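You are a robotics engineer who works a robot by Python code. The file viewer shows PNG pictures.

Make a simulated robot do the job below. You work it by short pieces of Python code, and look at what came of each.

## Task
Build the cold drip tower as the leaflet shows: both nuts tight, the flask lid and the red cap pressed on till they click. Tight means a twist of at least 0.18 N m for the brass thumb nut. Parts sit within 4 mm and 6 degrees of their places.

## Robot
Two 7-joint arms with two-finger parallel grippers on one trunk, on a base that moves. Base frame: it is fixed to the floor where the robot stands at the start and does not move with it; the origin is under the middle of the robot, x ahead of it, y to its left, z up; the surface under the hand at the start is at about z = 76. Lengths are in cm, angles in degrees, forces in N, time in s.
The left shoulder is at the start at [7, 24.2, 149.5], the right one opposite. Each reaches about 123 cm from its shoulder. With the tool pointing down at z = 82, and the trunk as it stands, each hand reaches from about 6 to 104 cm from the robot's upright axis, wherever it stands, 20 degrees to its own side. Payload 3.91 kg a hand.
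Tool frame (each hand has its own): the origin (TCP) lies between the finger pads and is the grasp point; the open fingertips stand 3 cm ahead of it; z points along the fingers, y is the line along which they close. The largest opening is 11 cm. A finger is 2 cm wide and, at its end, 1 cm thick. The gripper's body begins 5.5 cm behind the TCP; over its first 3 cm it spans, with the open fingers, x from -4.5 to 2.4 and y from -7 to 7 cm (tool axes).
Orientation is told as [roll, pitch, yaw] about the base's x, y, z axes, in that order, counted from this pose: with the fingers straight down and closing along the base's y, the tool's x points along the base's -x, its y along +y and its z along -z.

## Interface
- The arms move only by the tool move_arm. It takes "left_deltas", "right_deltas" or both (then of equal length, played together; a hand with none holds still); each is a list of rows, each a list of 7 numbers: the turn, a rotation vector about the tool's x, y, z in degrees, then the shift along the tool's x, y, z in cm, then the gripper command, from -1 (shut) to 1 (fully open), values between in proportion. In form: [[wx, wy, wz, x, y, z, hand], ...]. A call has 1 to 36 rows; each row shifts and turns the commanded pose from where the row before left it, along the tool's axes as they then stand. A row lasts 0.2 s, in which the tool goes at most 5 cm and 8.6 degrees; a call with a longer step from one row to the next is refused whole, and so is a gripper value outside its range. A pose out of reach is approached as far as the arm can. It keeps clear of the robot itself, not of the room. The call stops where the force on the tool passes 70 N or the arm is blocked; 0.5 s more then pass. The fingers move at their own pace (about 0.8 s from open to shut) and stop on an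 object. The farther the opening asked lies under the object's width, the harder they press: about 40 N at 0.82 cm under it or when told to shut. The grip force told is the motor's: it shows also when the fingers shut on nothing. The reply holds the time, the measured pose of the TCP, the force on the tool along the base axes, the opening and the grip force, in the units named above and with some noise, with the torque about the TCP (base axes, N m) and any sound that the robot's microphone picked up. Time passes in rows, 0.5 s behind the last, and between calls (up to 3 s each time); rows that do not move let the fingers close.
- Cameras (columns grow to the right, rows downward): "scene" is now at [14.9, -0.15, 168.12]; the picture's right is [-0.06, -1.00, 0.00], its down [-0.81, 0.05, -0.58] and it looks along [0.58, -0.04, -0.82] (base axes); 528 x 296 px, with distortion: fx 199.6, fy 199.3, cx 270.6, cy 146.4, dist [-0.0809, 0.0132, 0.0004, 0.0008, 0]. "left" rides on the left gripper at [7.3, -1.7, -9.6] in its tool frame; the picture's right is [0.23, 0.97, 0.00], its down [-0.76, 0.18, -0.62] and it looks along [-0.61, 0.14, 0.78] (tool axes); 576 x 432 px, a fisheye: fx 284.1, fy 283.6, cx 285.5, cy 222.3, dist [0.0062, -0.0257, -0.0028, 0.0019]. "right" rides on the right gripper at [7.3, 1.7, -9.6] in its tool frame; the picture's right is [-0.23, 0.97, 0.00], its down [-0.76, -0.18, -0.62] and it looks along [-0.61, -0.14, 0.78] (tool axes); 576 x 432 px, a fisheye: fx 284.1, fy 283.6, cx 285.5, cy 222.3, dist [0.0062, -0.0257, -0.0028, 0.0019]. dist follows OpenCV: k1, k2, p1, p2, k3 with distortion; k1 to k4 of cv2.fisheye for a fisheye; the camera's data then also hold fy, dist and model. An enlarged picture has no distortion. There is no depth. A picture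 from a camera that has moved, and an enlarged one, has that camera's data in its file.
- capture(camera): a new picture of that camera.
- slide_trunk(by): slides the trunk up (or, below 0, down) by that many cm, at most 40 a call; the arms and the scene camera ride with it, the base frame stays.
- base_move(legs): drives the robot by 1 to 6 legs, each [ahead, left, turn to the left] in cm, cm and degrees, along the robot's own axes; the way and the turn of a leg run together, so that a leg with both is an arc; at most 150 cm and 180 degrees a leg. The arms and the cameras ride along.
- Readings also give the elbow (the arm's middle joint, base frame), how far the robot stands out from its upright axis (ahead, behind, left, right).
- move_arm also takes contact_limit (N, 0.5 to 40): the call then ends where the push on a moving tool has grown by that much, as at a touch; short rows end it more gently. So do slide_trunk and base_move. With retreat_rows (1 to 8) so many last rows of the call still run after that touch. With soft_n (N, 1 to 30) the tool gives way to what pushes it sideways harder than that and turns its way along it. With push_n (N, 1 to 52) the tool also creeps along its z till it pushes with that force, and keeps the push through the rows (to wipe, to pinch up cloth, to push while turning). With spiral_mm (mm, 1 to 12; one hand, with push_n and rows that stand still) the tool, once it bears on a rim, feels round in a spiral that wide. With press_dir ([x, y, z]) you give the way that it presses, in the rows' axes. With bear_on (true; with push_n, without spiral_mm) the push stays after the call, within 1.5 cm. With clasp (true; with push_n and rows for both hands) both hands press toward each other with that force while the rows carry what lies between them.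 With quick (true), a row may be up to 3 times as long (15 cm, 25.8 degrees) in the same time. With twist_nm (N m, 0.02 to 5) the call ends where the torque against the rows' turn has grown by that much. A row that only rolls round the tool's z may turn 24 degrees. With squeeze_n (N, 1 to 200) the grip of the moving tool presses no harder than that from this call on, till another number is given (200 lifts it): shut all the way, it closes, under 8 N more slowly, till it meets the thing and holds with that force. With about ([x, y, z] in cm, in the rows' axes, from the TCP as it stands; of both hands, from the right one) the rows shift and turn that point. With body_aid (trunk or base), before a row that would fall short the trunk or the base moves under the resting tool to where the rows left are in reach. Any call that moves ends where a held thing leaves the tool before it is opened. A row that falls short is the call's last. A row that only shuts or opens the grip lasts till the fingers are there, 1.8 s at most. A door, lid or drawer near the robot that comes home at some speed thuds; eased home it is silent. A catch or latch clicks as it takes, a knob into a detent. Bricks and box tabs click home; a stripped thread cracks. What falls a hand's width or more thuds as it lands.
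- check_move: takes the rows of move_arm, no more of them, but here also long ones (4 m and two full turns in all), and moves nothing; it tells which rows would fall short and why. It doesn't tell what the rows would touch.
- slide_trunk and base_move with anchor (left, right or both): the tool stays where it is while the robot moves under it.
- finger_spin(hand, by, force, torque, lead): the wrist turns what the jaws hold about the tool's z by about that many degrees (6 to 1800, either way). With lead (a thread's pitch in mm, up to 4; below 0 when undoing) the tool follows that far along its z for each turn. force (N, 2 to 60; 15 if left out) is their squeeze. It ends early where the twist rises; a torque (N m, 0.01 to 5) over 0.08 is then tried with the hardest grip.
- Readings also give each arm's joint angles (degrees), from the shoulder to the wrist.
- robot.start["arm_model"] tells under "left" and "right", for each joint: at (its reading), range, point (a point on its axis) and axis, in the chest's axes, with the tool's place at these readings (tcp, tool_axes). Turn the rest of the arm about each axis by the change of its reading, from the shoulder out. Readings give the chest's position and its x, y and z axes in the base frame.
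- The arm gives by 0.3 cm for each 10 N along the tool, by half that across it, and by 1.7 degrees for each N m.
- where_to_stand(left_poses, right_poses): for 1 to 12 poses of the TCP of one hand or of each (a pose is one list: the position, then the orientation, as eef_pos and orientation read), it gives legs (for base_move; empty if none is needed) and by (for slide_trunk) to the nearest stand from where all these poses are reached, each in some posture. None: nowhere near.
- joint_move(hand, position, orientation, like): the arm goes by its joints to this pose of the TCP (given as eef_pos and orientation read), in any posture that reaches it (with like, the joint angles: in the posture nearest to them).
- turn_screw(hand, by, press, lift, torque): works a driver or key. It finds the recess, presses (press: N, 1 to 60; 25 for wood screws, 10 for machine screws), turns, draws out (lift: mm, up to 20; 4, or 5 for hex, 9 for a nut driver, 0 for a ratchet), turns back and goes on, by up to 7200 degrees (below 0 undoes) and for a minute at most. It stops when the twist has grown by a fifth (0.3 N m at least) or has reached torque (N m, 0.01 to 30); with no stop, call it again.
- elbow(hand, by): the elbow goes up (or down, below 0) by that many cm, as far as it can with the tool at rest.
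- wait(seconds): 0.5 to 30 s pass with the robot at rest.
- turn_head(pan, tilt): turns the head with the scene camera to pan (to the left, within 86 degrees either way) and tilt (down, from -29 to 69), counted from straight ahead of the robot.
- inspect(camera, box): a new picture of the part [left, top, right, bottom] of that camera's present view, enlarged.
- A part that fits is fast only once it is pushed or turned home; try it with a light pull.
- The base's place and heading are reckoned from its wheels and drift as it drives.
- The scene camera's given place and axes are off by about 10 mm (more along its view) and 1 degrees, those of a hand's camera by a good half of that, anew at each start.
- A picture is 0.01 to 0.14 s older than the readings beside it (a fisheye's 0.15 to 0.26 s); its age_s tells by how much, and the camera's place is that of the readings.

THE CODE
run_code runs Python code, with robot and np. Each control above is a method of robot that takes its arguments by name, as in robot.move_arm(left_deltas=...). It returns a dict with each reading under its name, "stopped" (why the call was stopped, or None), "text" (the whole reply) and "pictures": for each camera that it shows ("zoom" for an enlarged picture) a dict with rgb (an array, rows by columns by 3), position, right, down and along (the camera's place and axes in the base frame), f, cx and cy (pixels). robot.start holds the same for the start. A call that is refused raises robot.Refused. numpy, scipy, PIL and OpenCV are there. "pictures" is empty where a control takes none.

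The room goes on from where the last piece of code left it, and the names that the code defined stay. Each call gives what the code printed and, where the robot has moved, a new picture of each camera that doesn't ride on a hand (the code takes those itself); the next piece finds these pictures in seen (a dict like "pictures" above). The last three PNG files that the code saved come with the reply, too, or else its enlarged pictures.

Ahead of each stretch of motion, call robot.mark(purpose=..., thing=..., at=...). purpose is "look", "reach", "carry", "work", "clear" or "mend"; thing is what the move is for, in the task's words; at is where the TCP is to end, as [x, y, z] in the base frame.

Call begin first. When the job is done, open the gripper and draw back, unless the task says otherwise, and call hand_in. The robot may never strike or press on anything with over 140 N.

Request:
begin()

```text
The code runs in /workdir/runs/start0.
time: 0.0
left_eef_pos: [86.22, 32.49, 105.32]
left_orientation: [0.0, 0.1, 0.0]
left_contact_force: [0.1, 0.6, -0.4]
left_moment: [-0.02, -0.01, -0.02]
left_grip_width: 11.04
left_finger_force: 0.0
left_joint angles: [47.6, 38.8, -49.1, 84.4, 56.8, -96.1, 31.9]
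left_elbow: [41.04, 55.75, 121.87]
right_eef_pos: [79.9, -41.93, 111.76]
right_orientation: [-0.1, 0.1, 0.1]
right_contact_force: [-0.3, -0.9, 0.4]
right_moment: [0.02, 0.03, 0.04]
right_grip_width: 11.02
right_finger_force: 0.0
right_joint angles: [41.6, -16.0, 39.1, 94.8, -39.7, -116.0, -44.3]
right_elbow: [44.11, -11.34, 111.86]
trunk travel left (down, up): [-94.0, 0.0]
robot x, y, heading: [-0.14, -0.06, 0.2]
stands out: [92.0, 27.0, 66.2, 48.9]
chest position: [1.55, 0.45, 149.35]
chest axes: [[0.9999, 0.0, -0.0103], [0.0, 1.0, -0.0021], [0.0103, 0.0021, 0.9999]]
head pan, tilt: [-3.6, 54.1]
at 0 s; pictures: scene
```

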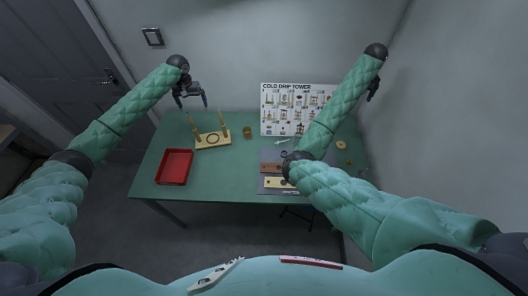

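```python
from PIL import Image
import json
print(robot.start.keys())
print(robot.start['arm_model'])
def save(p,name,scale=1):
    im=Image.fromarray(p['rgb'])
    if scale!=1: im=im.resize((int(im.width*scale),int(im.height*scale)),Image.LANCZOS)
    im.save(name)
r=robot.inspect(camera='scene',box=[130,60,390,210])
print(r['text'], r['pictures'].keys(), r['pictures']['zoom']['rgb'].shape)
print({k:v for k,v in r['pictures']['zoom'].items() if k!='rgb'})
save(r['pictures']['zoom'],'a.png')
l=robot.capture(camera='left'); rr=robot.capture(camera='right')
save(l['pictures']['left'],'l.png',2);save(rr['pictures']['right'],'r.png',2)
print({k:v for k,v in l['pictures']['left'].items() if k!='rgb'})
```

```text
dict_keys(['stopped', 'text', 'time', 'left_eef_pos', 'left_orientation', 'left_contact_force', 'left_moment', 'left_grip_width', 'left_finger_force', 'left_joint angles', 'left_elbow', 'right_eef_pos', 'right_orientation', 'right_contact_force', 'right_moment', 'right_grip_width', 'right_finger_force', 'right_joint angles', 'right_elbow', 'trunk travel left (down, up)', 'robot x, y, heading', 'stands out', 'chest position', 'chest axes', 'head pan, tilt', 'pictures', 'arm_model'])
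{'left': {'at': [47.63, 38.75, -49.13, 84.42, 56.78, -96.06, 31.89], 'range': [[-66.0, 170.0], [-23.0, 147.0], [-147.0, 147.0], [2.0, 144.0], [-164.0, 164.0], [-115.0, 115.0], [-172.0, 172.0]], 'point': [[5.46, 15.27, 0.17], [5.46, 23.93, 0.19], [14.9, 34.11, -8.22], [39.84, 55.65, -27.21], [55.15, 49.78, -27.27], [83.72, 31.91, -23.19], [83.83, 31.93, -28.69]], 'axis': [[0.0, -1.0, -0.0021], [0.6663, -0.0016, 0.7456], [-0.5815, -0.6271, 0.5183], [-0.1984, -0.5086, -0.8379], [-0.8418, 0.5263, -0.1201], [-0.5287, -0.8487, -0.0136], [-0.0195, -0.0038, 0.9998]], 'slides': [False, False, False, False, False, False, False], 'tcp': [84.09, 31.99, -42.19], 'tool_axes': [[-0.9998, 0.0006, -0.0195], [0.0005, 1.0, 0.0038], [0.0195, 0.0038, -0.9998]]}, 'right': {'at': [41.58, -15.98, 39.11, 94.85, -39.74, -115.97, -44.27], 'range': [[-66.0, 170.0], [-23.0, 147.0], [-147.0, 147.0], [2.0, 144.0], [-164.0, 164.0], [-115.0, 115.0], [-172.0, 172.0]], 'point': [[5.46, -15.91, 0.1], [5.46, -24.57, 0.08], [15.93, -20.08, -11.47], [42.93, -11.86, -36.97], [55.67, -21.06, -32.3], [77.22, -42.4, -17.04], [77.33, -42.38, -22.54]], 'axis': [[0.0, -1.0, -0.0021], [-0.7412, 0.0014, -0.6713], [0.6453, 0.2768, -0.712], [-0.3242, -0.7447, -0.5833], [0.6347, -0.6285, 0.4496], [-0.6977, -0.7162, -0.0161], [0.0206, 0.0024, -0.9998]], 'slides': [False, False, False, False, False, False, False], 'tcp': [77.61, -42.35, -36.03], 'tool_axes': [[-0.9998, -0.0001, -0.0206], [-0.0002, 1.0, 0.0024], [0.0206, 0.0024, -0.9998]]}}
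1.87 times; it has an f, cx and cy of its own dict_keys(['zoom']) (296, 528, 3)
{'position': array([ 1.4900e+01, -1.5000e-01,  1.6812e+02]), 'right': array([-0.0626, -0.998 ,  0.0028]), 'down': array([-0.8147,  0.0495, -0.5778]), 'along': array([ 0.5766, -0.0384, -0.8162]), 'f': 372.7, 'cx': 286.7, 'cy': 171.2, 'age_s': 0.044}
{'position': array([ 78.79,  30.66, 114.83]), 'right': array([-2.280e-01,  9.737e-01, -9.000e-04]), 'down': array([0.762 , 0.179 , 0.6223]), 'along': array([ 0.606 ,  0.1412, -0.7828]), 'f': 284.1, 'cx': 285.5, 'cy': 222.3, 'fy': 283.6, 'dist': array([ 0.0062, -0.0257, -0.0028,  0.0019]), 'model': 'fisheye', 'age_s': 0.185}
at 0 s; pictures: a.png, l.png, r.png
```

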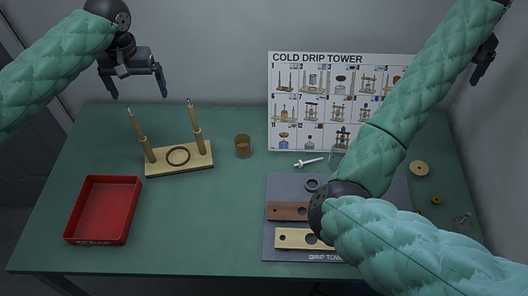

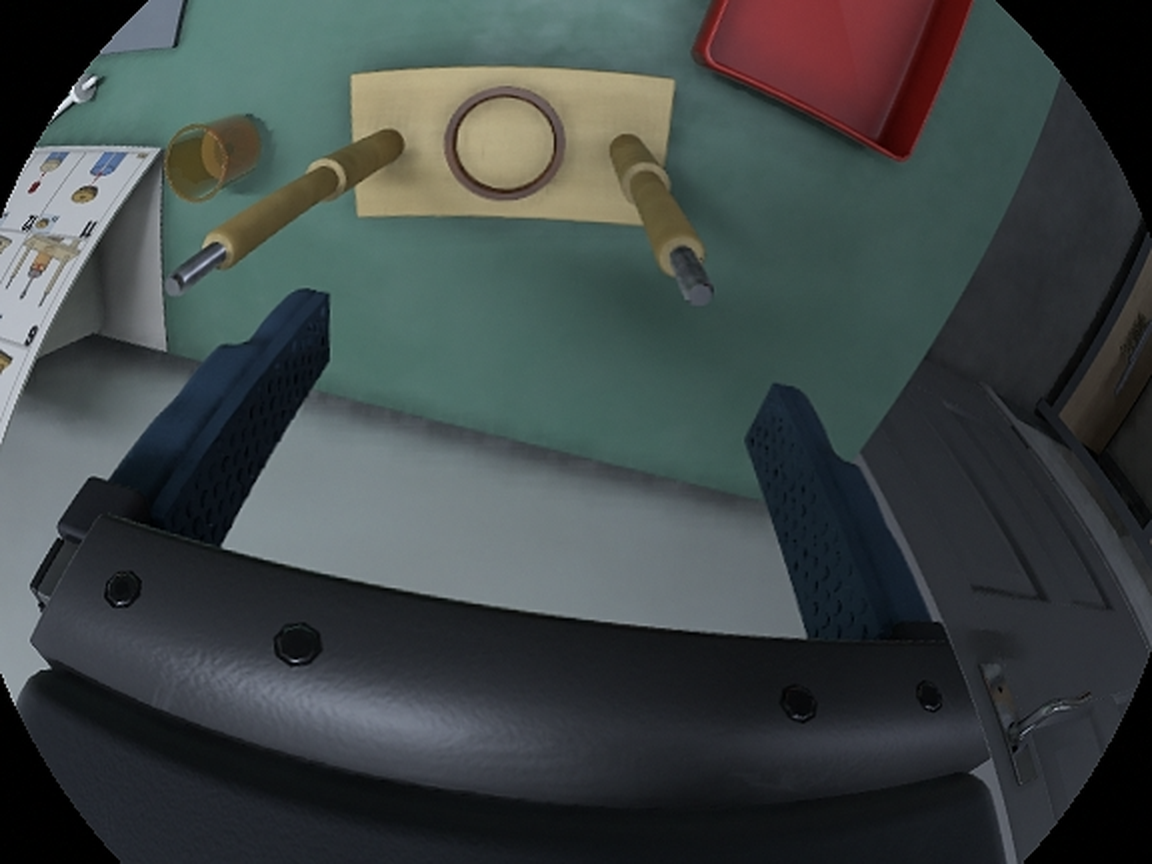

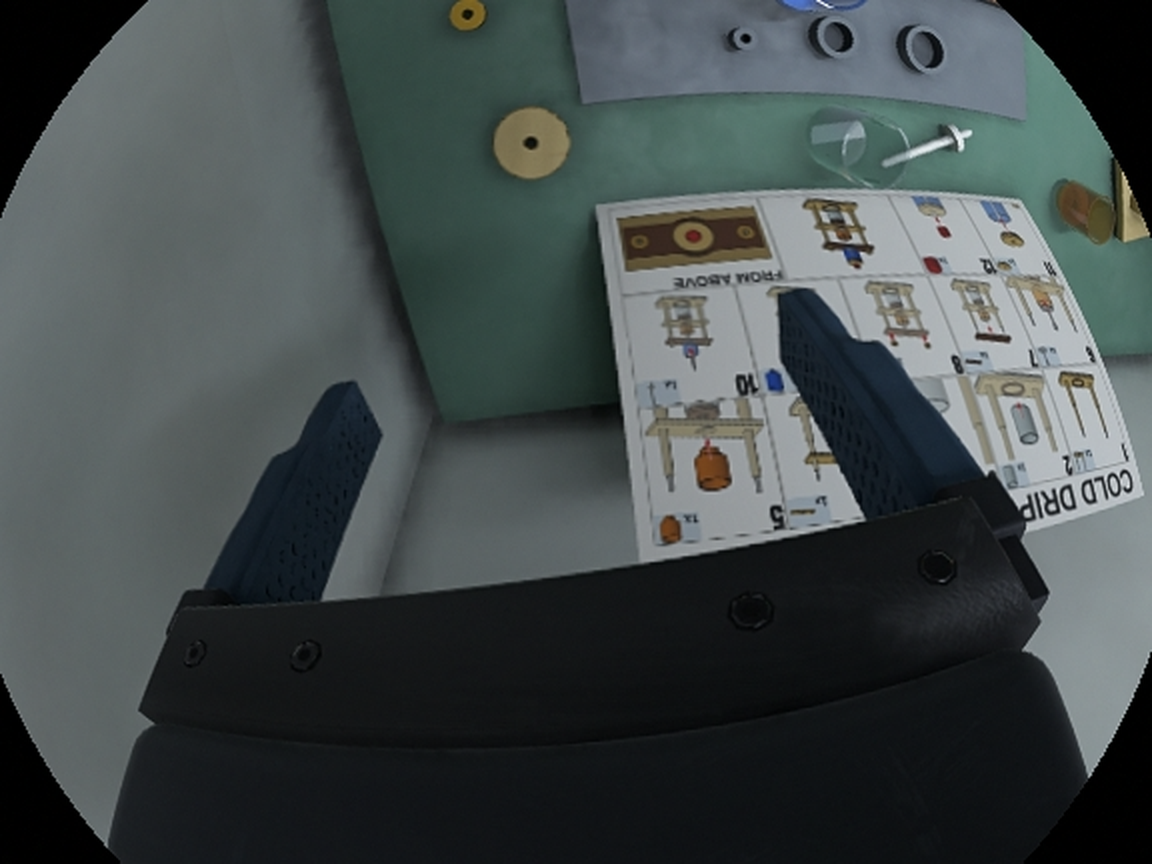

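```python
def zoom(cam,box,name=None,scale=2,rot=False):
    r=robot.inspect(camera=cam,box=list(map(int,box)))
    p=r['pictures']['zoom']
    if name:
        im=Image.fromarray(p['rgb'])
        im=im.resize((int(im.width*scale),int(im.height*scale)),Image.LANCZOS)
        if rot: im=im.rotate(180)
        im.save(name)
    return p
z1=zoom('scene',[255,80,343,129],'a.png',2.5)
z2=zoom('scene',[255,100,343,149],'b.png',2.5)
z3=zoom('right',[290,80,576,290],'c.png',2.5,True)
```

```text
at 0 s; pictures: a.png, b.png, c.png
```

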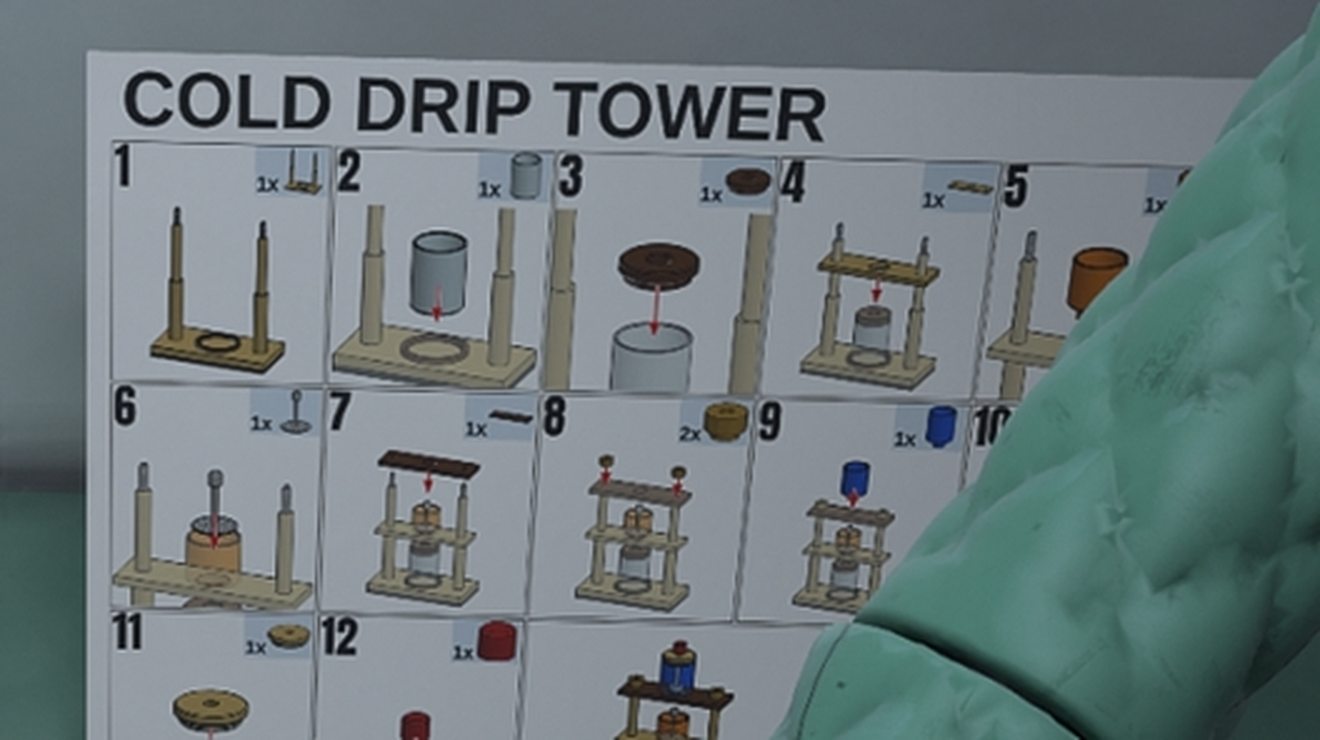

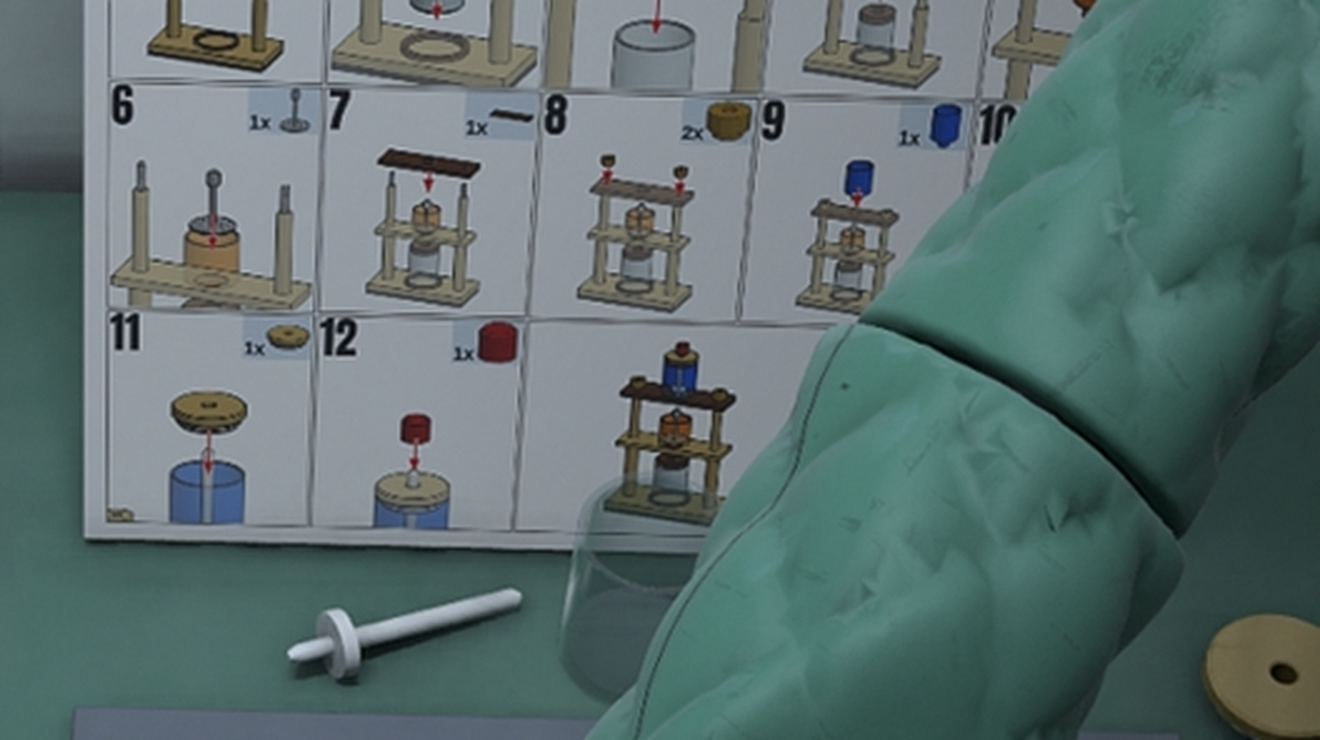

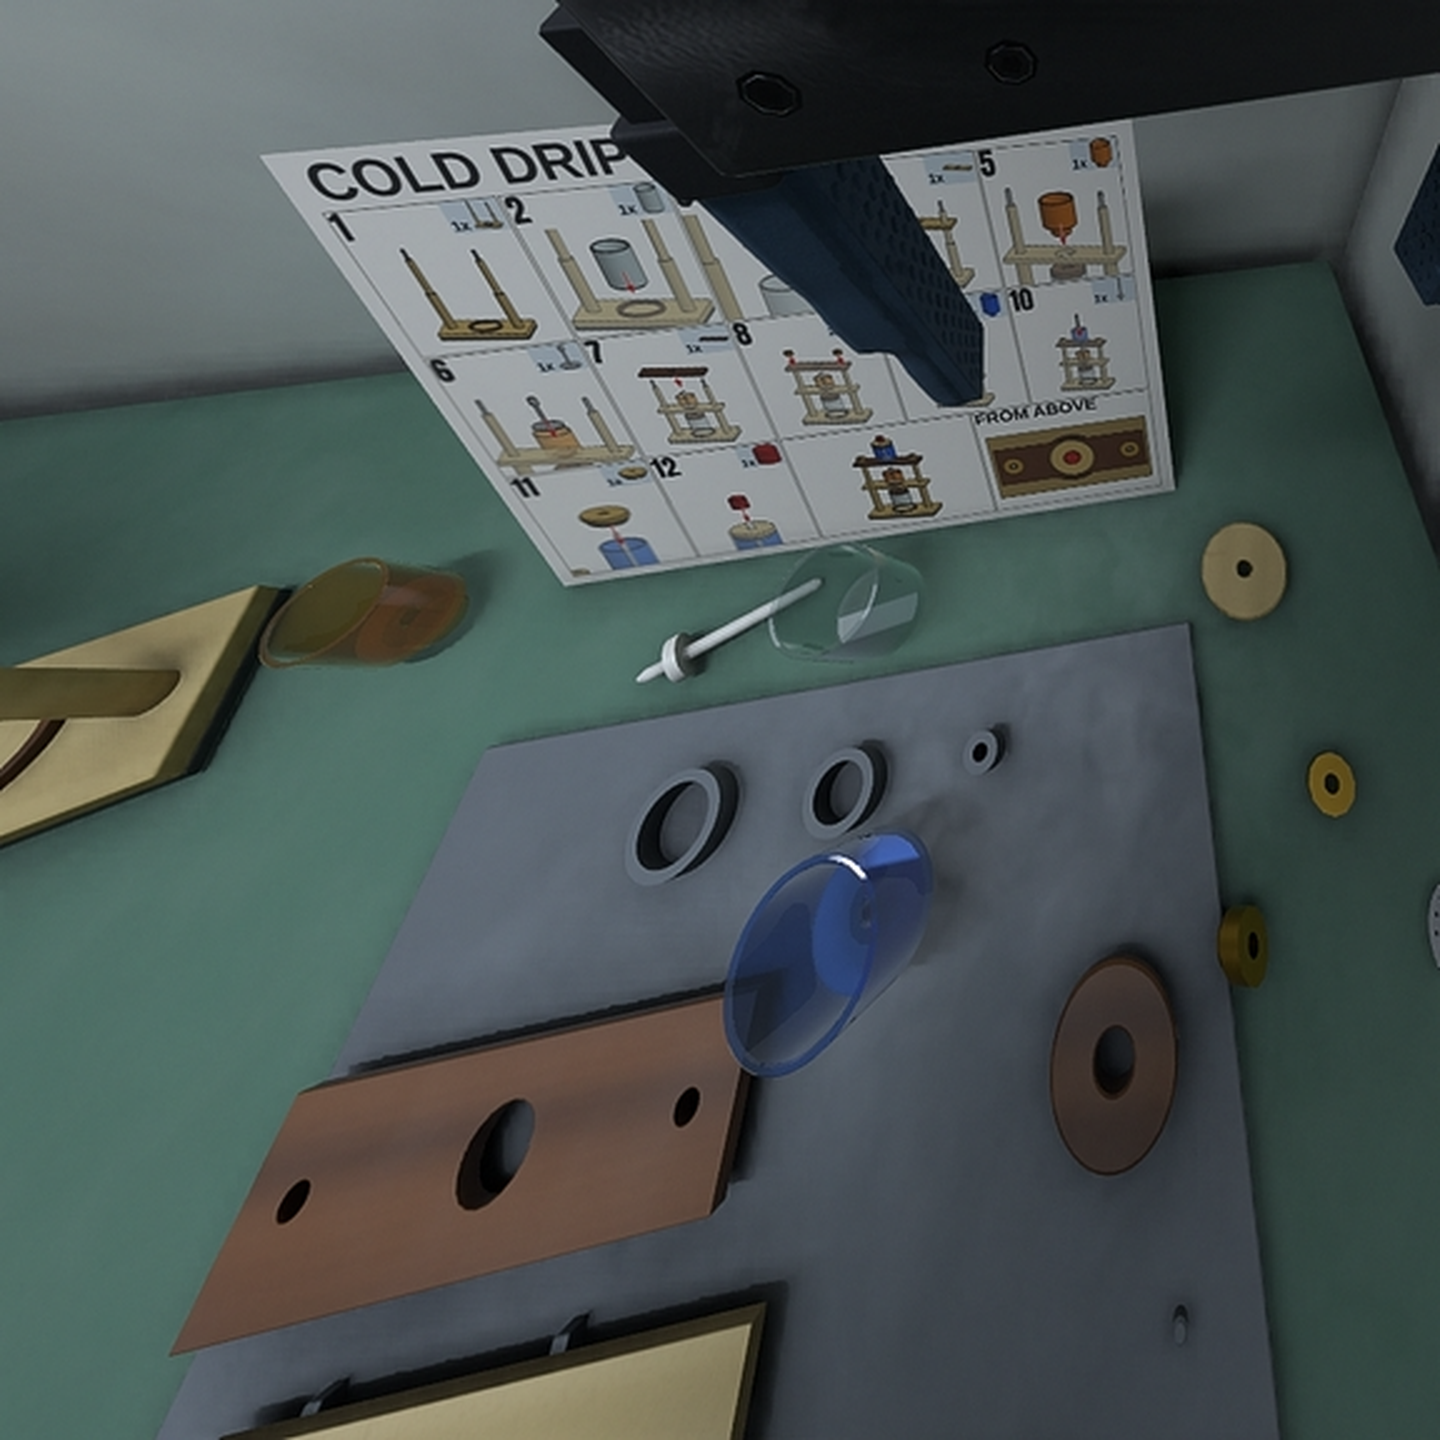

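```python
z=zoom('right',[300,125,390,215],'a.png',2,True)
z=zoom('right',[295,85,455,165],'b.png',2,True)
z=zoom('scene',[305,128,393,178],'c.png',2.5)
print({k:v for k,v in z3.items() if k!='rgb'}, z3['rgb'].shape)
```

```text
{'position': array([ 72.61, -40.14, 121.54]), 'right': array([ 2.272e-01,  9.739e-01, -4.000e-04]), 'down': array([ 0.7609, -0.1772,  0.6242]), 'along': array([ 0.6079, -0.1421, -0.7812]), 'f': 224.0, 'cx': 95.4, 'cy': 480.3, 'age_s': 0.244} (576, 576, 3)
at 0 s; pictures: a.png, b.png, c.png
```

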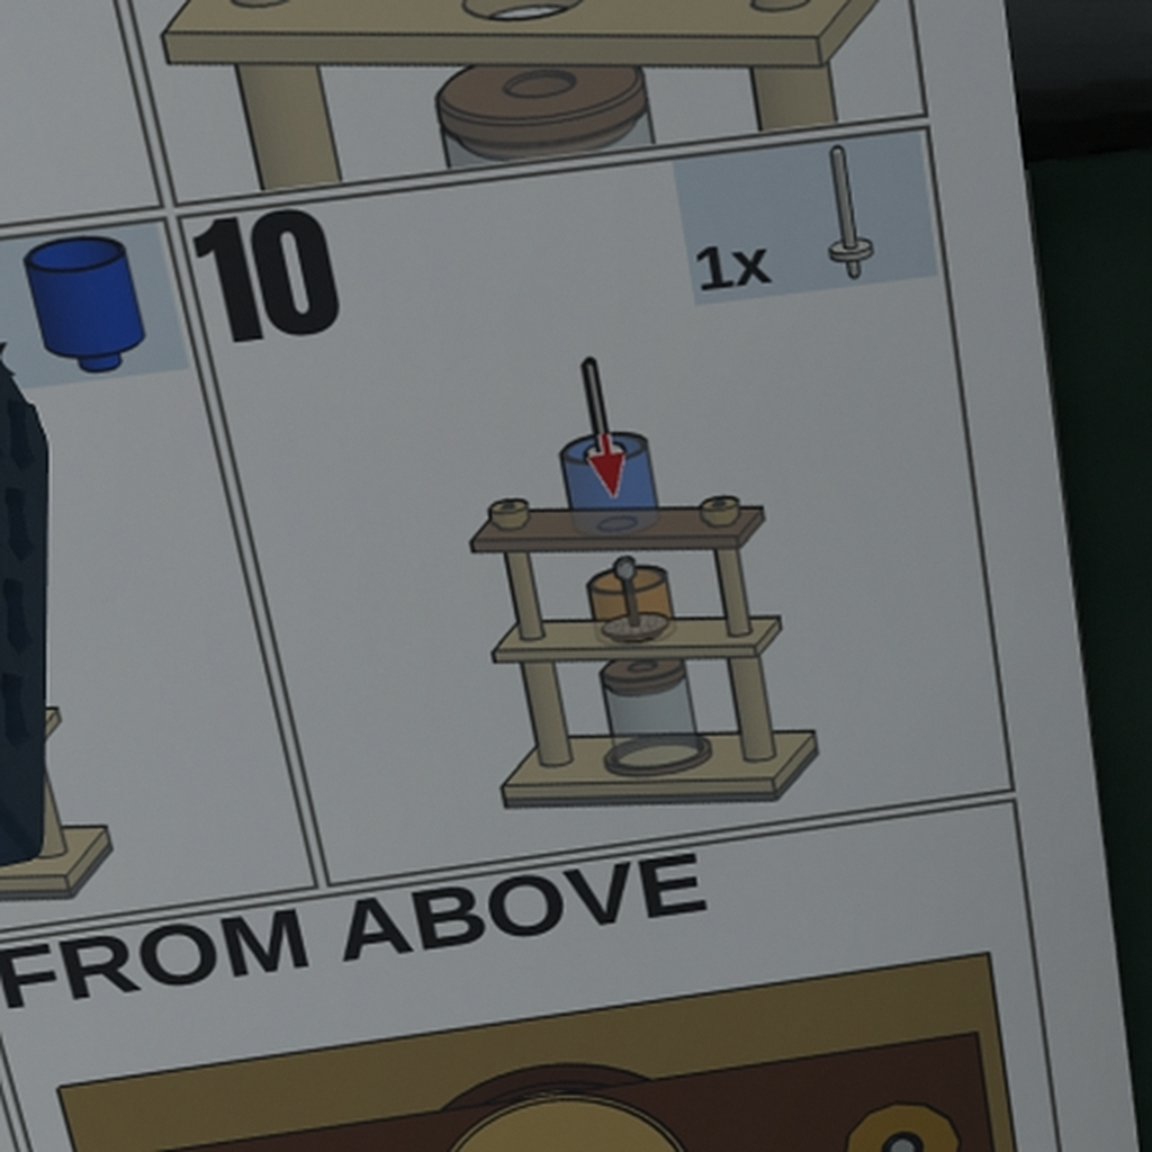

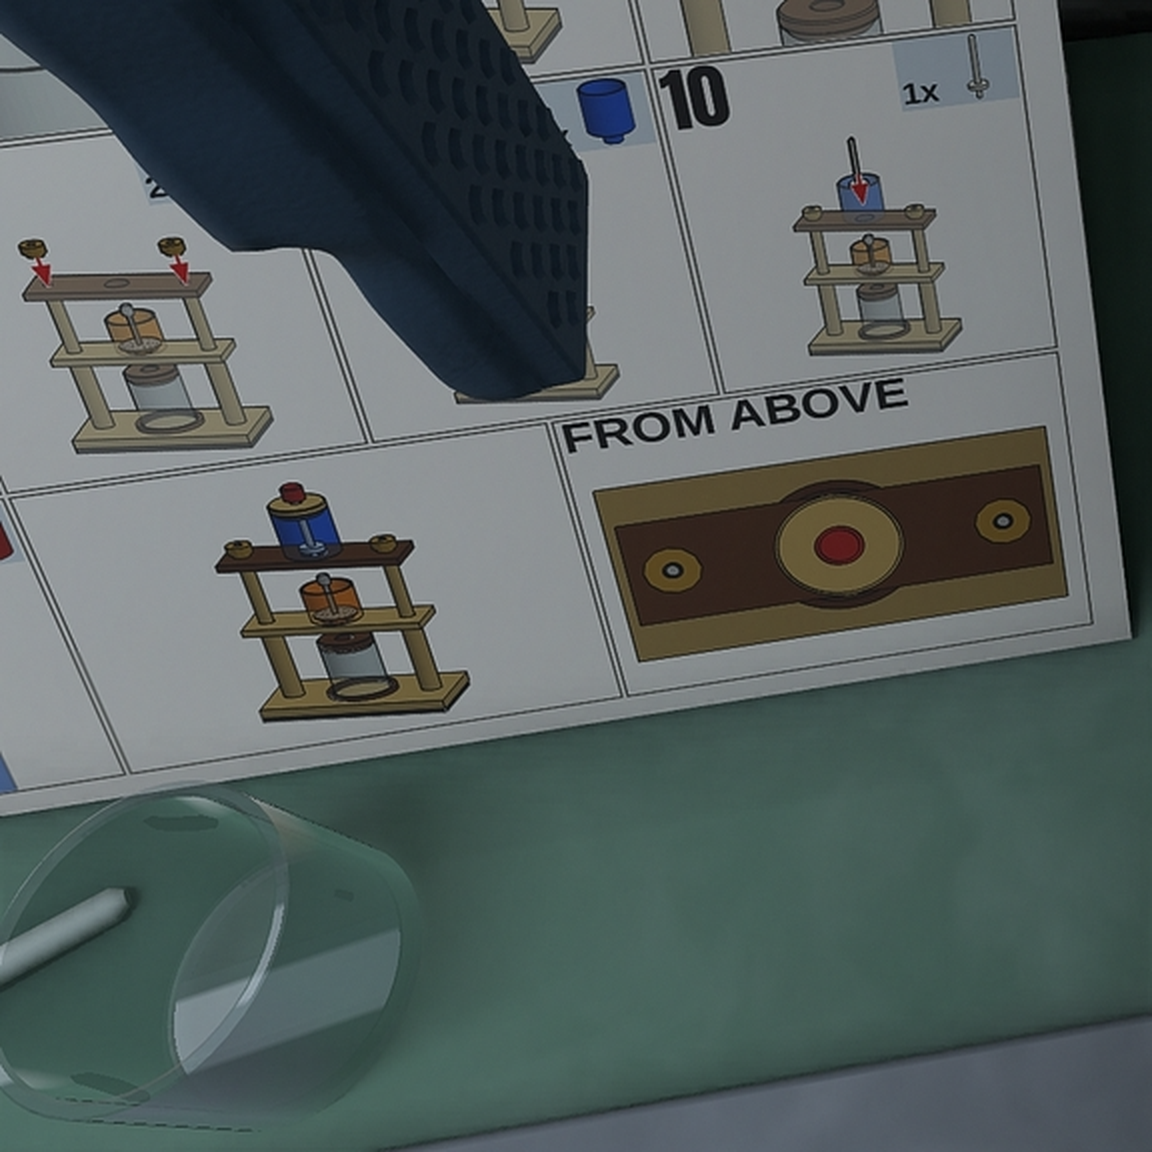

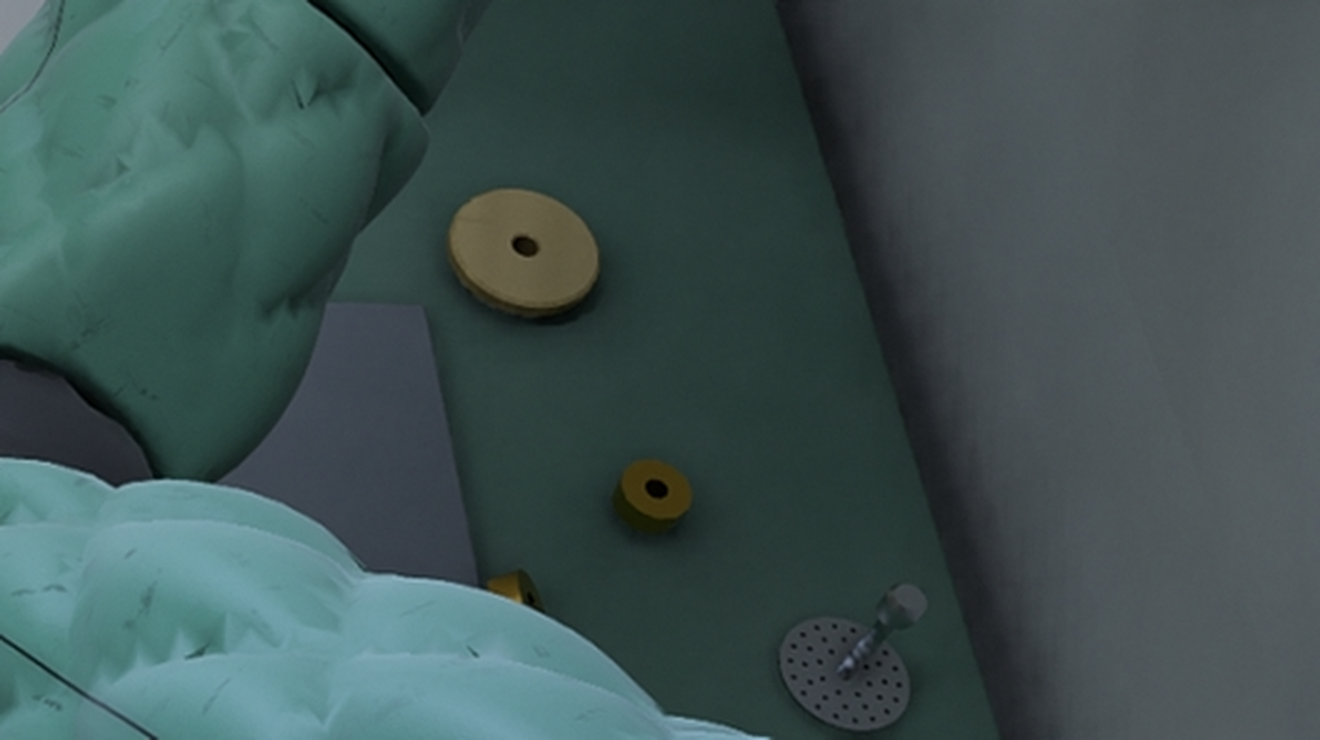

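```python
z=zoom('scene',[140,135,228,190],'a.png',2.5)
z=zoom('scene',[250,140,380,215],'b.png',2.5)
z=zoom('right',[100,0,476,200],'c.png',2.5,True)
print({k:v for k,v in z.items() if k!='rgb'}, z['rgb'].shape)
```

```text
{'position': array([ 72.61, -40.14, 121.54]), 'right': array([ 2.272e-01,  9.739e-01, -4.000e-04]), 'down': array([ 0.7609, -0.1772,  0.6242]), 'along': array([ 0.6079, -0.1421, -0.7812]), 'f': 254.4, 'cx': 281.2, 'cy': 470.1, 'age_s': 0.244} (576, 576, 3)
at 0 s; pictures: a.png, b.png, c.png
```

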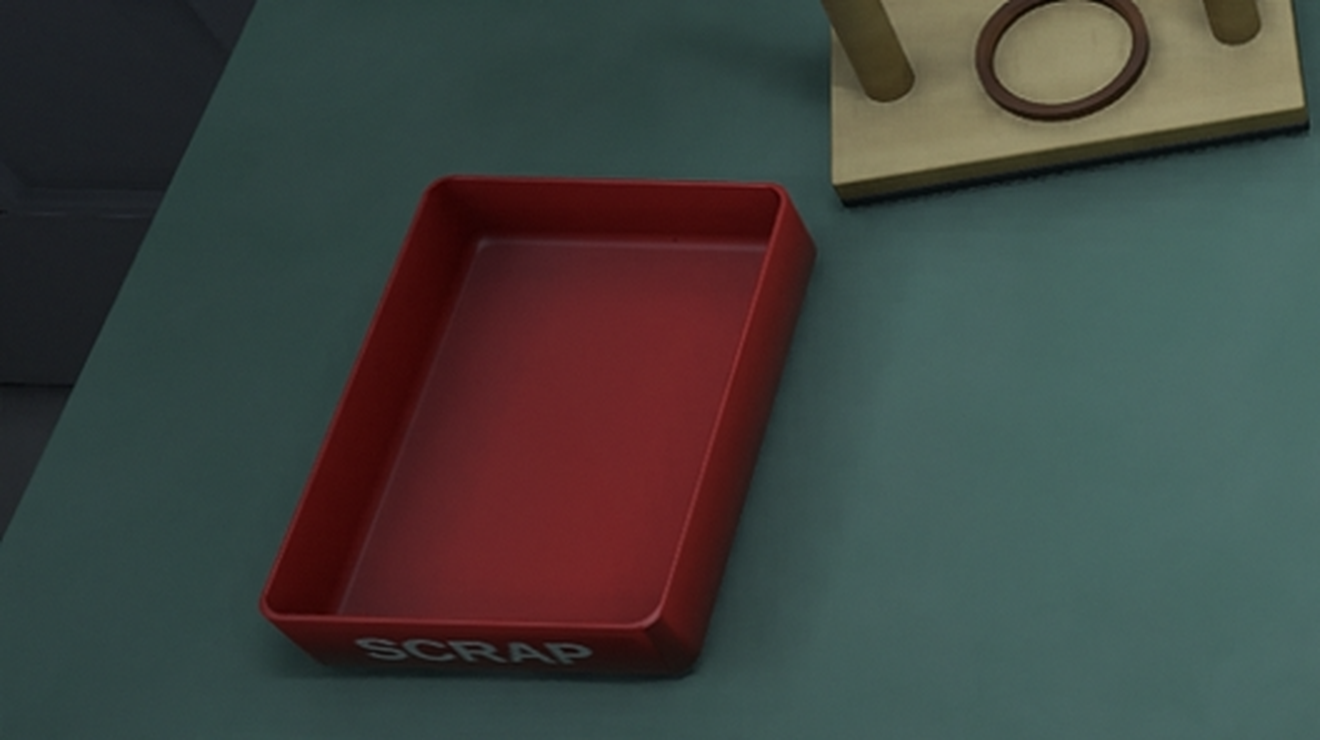

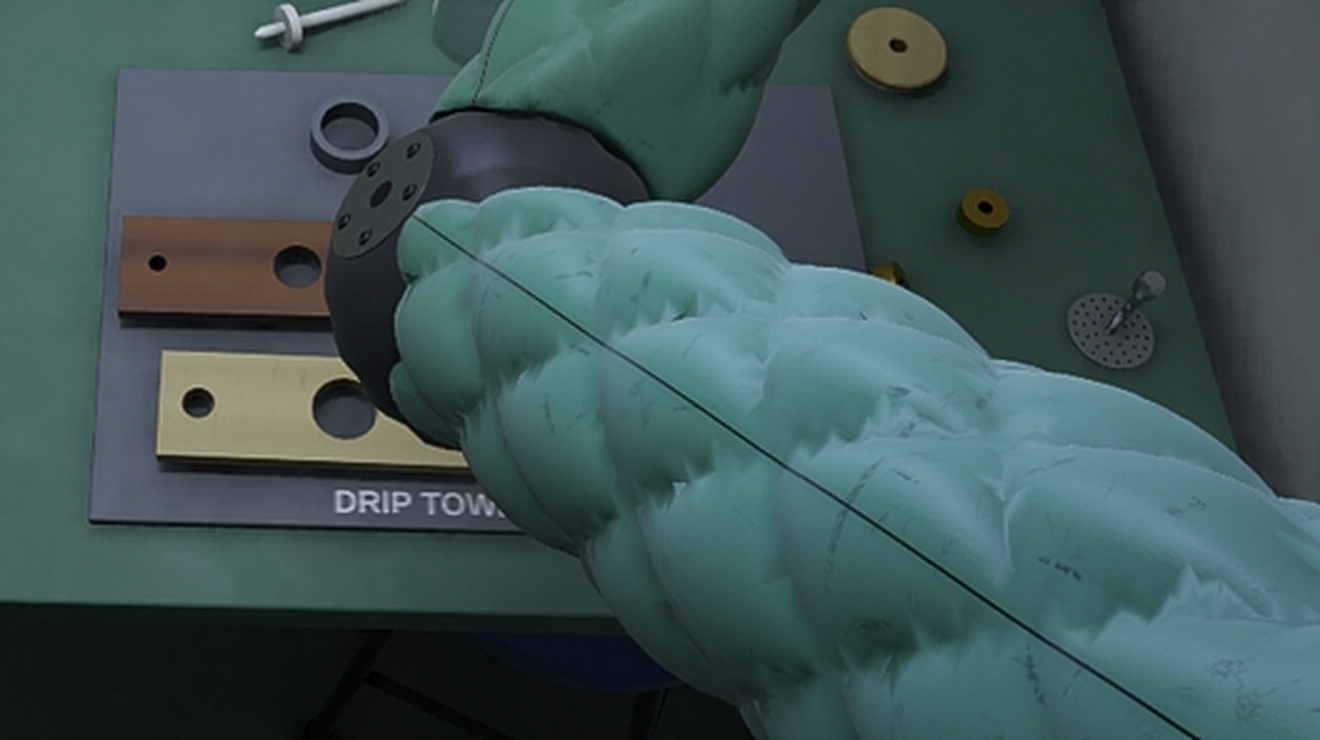

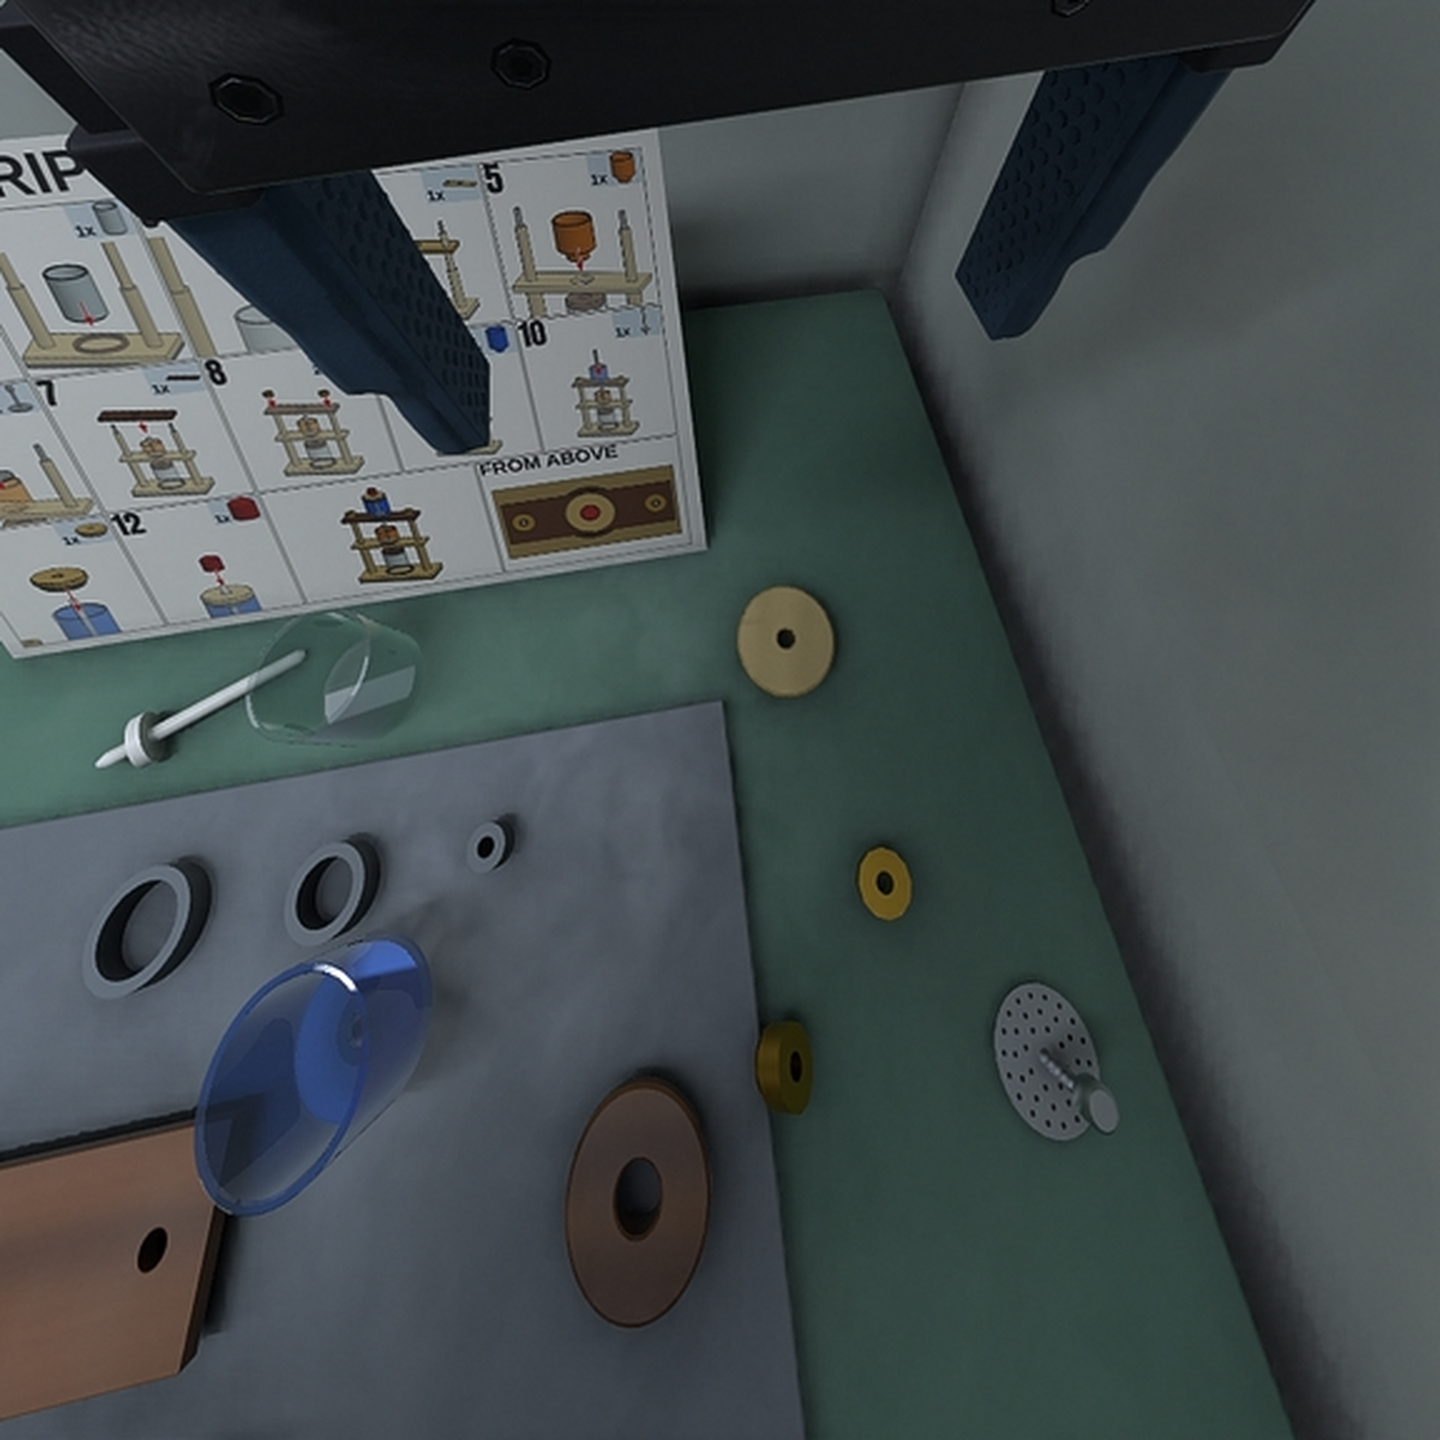

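```python
import cv2
from scipy.spatial.transform import Rotation as Rot
def ray(p,u,v):
    if 'dist' in p and p.get('model')=='fisheye':
        K=np.array([[p['f'],0,p['cx']],[0,p['fy'],p['cy']],[0,0,1]])
        x,y=cv2.fisheye.undistortPoints(np.array([[[u,v]]],float),K,np.array(p['dist'],float))[0,0]
    elif 'dist' in p:
        K=np.array([[p['f'],0,p['cx']],[0,p['fy'],p['cy']],[0,0,1]])
        x,y=cv2.undistortPoints(np.array([[[u,v]]],float),K,np.array(p['dist'],float))[0,0]
    else:
        x=(u-p['cx'])/p['f'];y=(v-p['cy'])/p['f']
    d=np.array(p['along'])+x*np.array(p['right'])+y*np.array(p['down'])
    return np.array(p['position'],float),d/np.linalg.norm(d)
def onz(p,u,v,z):
    o,d=ray(p,u,v); return o+d*(z-o[2])/d[2]
def proj(p,X):
    X=np.atleast_2d(np.array(X,float))-p['position']
    c=np.stack([X@p['right'],X@p['down'],X@p['along']],1)
    if 'dist' in p:
        K=np.array([[p['f'],0,p['cx']],[0,p['fy'],p['cy']],[0,0,1]])
        if p.get('model')=='fisheye':
            return cv2.fisheye.projectPoints(c[:,None,:],np.zeros(3),np.zeros(3),K,np.array(p['dist'],float))[0][:,0]
        return cv2.projectPoints(c,np.zeros(3),np.zeros(3),K,np.array(p['dist'],float))[0][:,0]
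    return np.stack([p['cx']+p['f']*c[:,0]/c[:,2],p['cy']+p['f']*c[:,1]/c[:,2]],1)
def tri(rays):
    A=np.zeros((3,3));b=np.zeros(3)
    for o,d in rays:
        M=np.eye(3)-np.outer(d,d);A+=M;b+=M@o
    X=np.linalg.solve(A,b)
    return X,[float(np.linalg.norm(np.cross(X-o,d))) for o,d in rays]
np.set_printoptions(precision=2,suppress=True,linewidth=150)
zc=z
def un(u,v,s=2.5,n=576): return n-u/s-0.5,n-v/s-0.5
for nm,(u,v,h) in dict(lid=(786,640,77.5),nut1=(884,883,77.5),nut2=(785,1068,77),filt=(1045,1058,76.3),brownlid=(638,1198,78),blue=(365,1030,77.5),glass=(370,680,76),wallcorner=(885,292,76),tableedge=(1295,1438,76),rodtip=(97,765,77),rodtop=(303,655,76.3),matcorner=(722,701,76.3),ring1=(140,930,77.5),ring2=(325,893,77.5),ring3=(486,846,77.5)).items():
    print(nm,onz(zc,*un(u,v),h))
z=zoom('right',[200,0,420,30],'a.png',2.5,True)
print({k:v for k,v in z.items() if k!='rgb'}, z['rgb'].shape)
z=zoom('right',[0,0,576,432],'b.png',2.5,True)
print({k:v for k,v in z.items() if k!='rgb'}, z['rgb'].shape)
z=zoom('left',[0,0,400,200],'c.png',2.5,True)
zl0=z
print({k:v for k,v in z.items() if k!='rgb'}, z['rgb'].shape)
```

```text
lid [ 77.95 -44.51  77.5 ]
nut1 [ 66.71 -46.37  77.5 ]
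nut2 [ 62.06 -39.95  77.  ]
filt [ 59.48 -51.57  76.3 ]
brownlid [ 60.43 -33.27  78.  ]
blue [ 67.54 -21.79  77.5 ]
glass [ 81.8  -19.71  76.  ]
wallcorner [101.91 -60.56  76.  ]
tableedge [ 49.13 -55.95  76.  ]
rodtip [80.87 -6.02 77.  ]
rodtop [ 84.02 -15.7   76.3 ]
matcorner [ 75.95 -40.11  76.3 ]
ring1 [ 73.33 -10.82  77.5 ]
ring2 [ 72.66 -19.3   77.5 ]
ring3 [ 72.62 -27.03  77.5 ]
{'position': array([ 72.61, -40.14, 121.54]), 'right': array([ 0.23,  0.97, -0.  ]), 'down': array([ 0.76, -0.18,  0.62]), 'along': array([ 0.61, -0.14, -0.78]), 'f': 524.8, 'cx': 212.8, 'cy': 801.2, 'age_s': 0.244} (576, 576, 3)
{'position': array([ 72.61, -40.14, 121.54]), 'right': array([ 0.23,  0.97, -0.  ]), 'down': array([ 0.76, -0.18,  0.62]), 'along': array([ 0.61, -0.14, -0.78]), 'f': 134.3, 'cx': 287.8, 'cy': 287.8, 'age_s': 0.244} (576, 576, 3)
{'position': array([ 78.79,  30.66, 114.83]), 'right': array([-0.23,  0.97, -0.  ]), 'down': array([0.76, 0.18, 0.62]), 'along': array([ 0.61,  0.14, -0.78]), 'f': 212.5, 'cx': 455.4, 'cy': 455.4, 'age_s': 0.185} (576, 576, 3)
at 0 s; pictures: a.png, b.png, c.png
```

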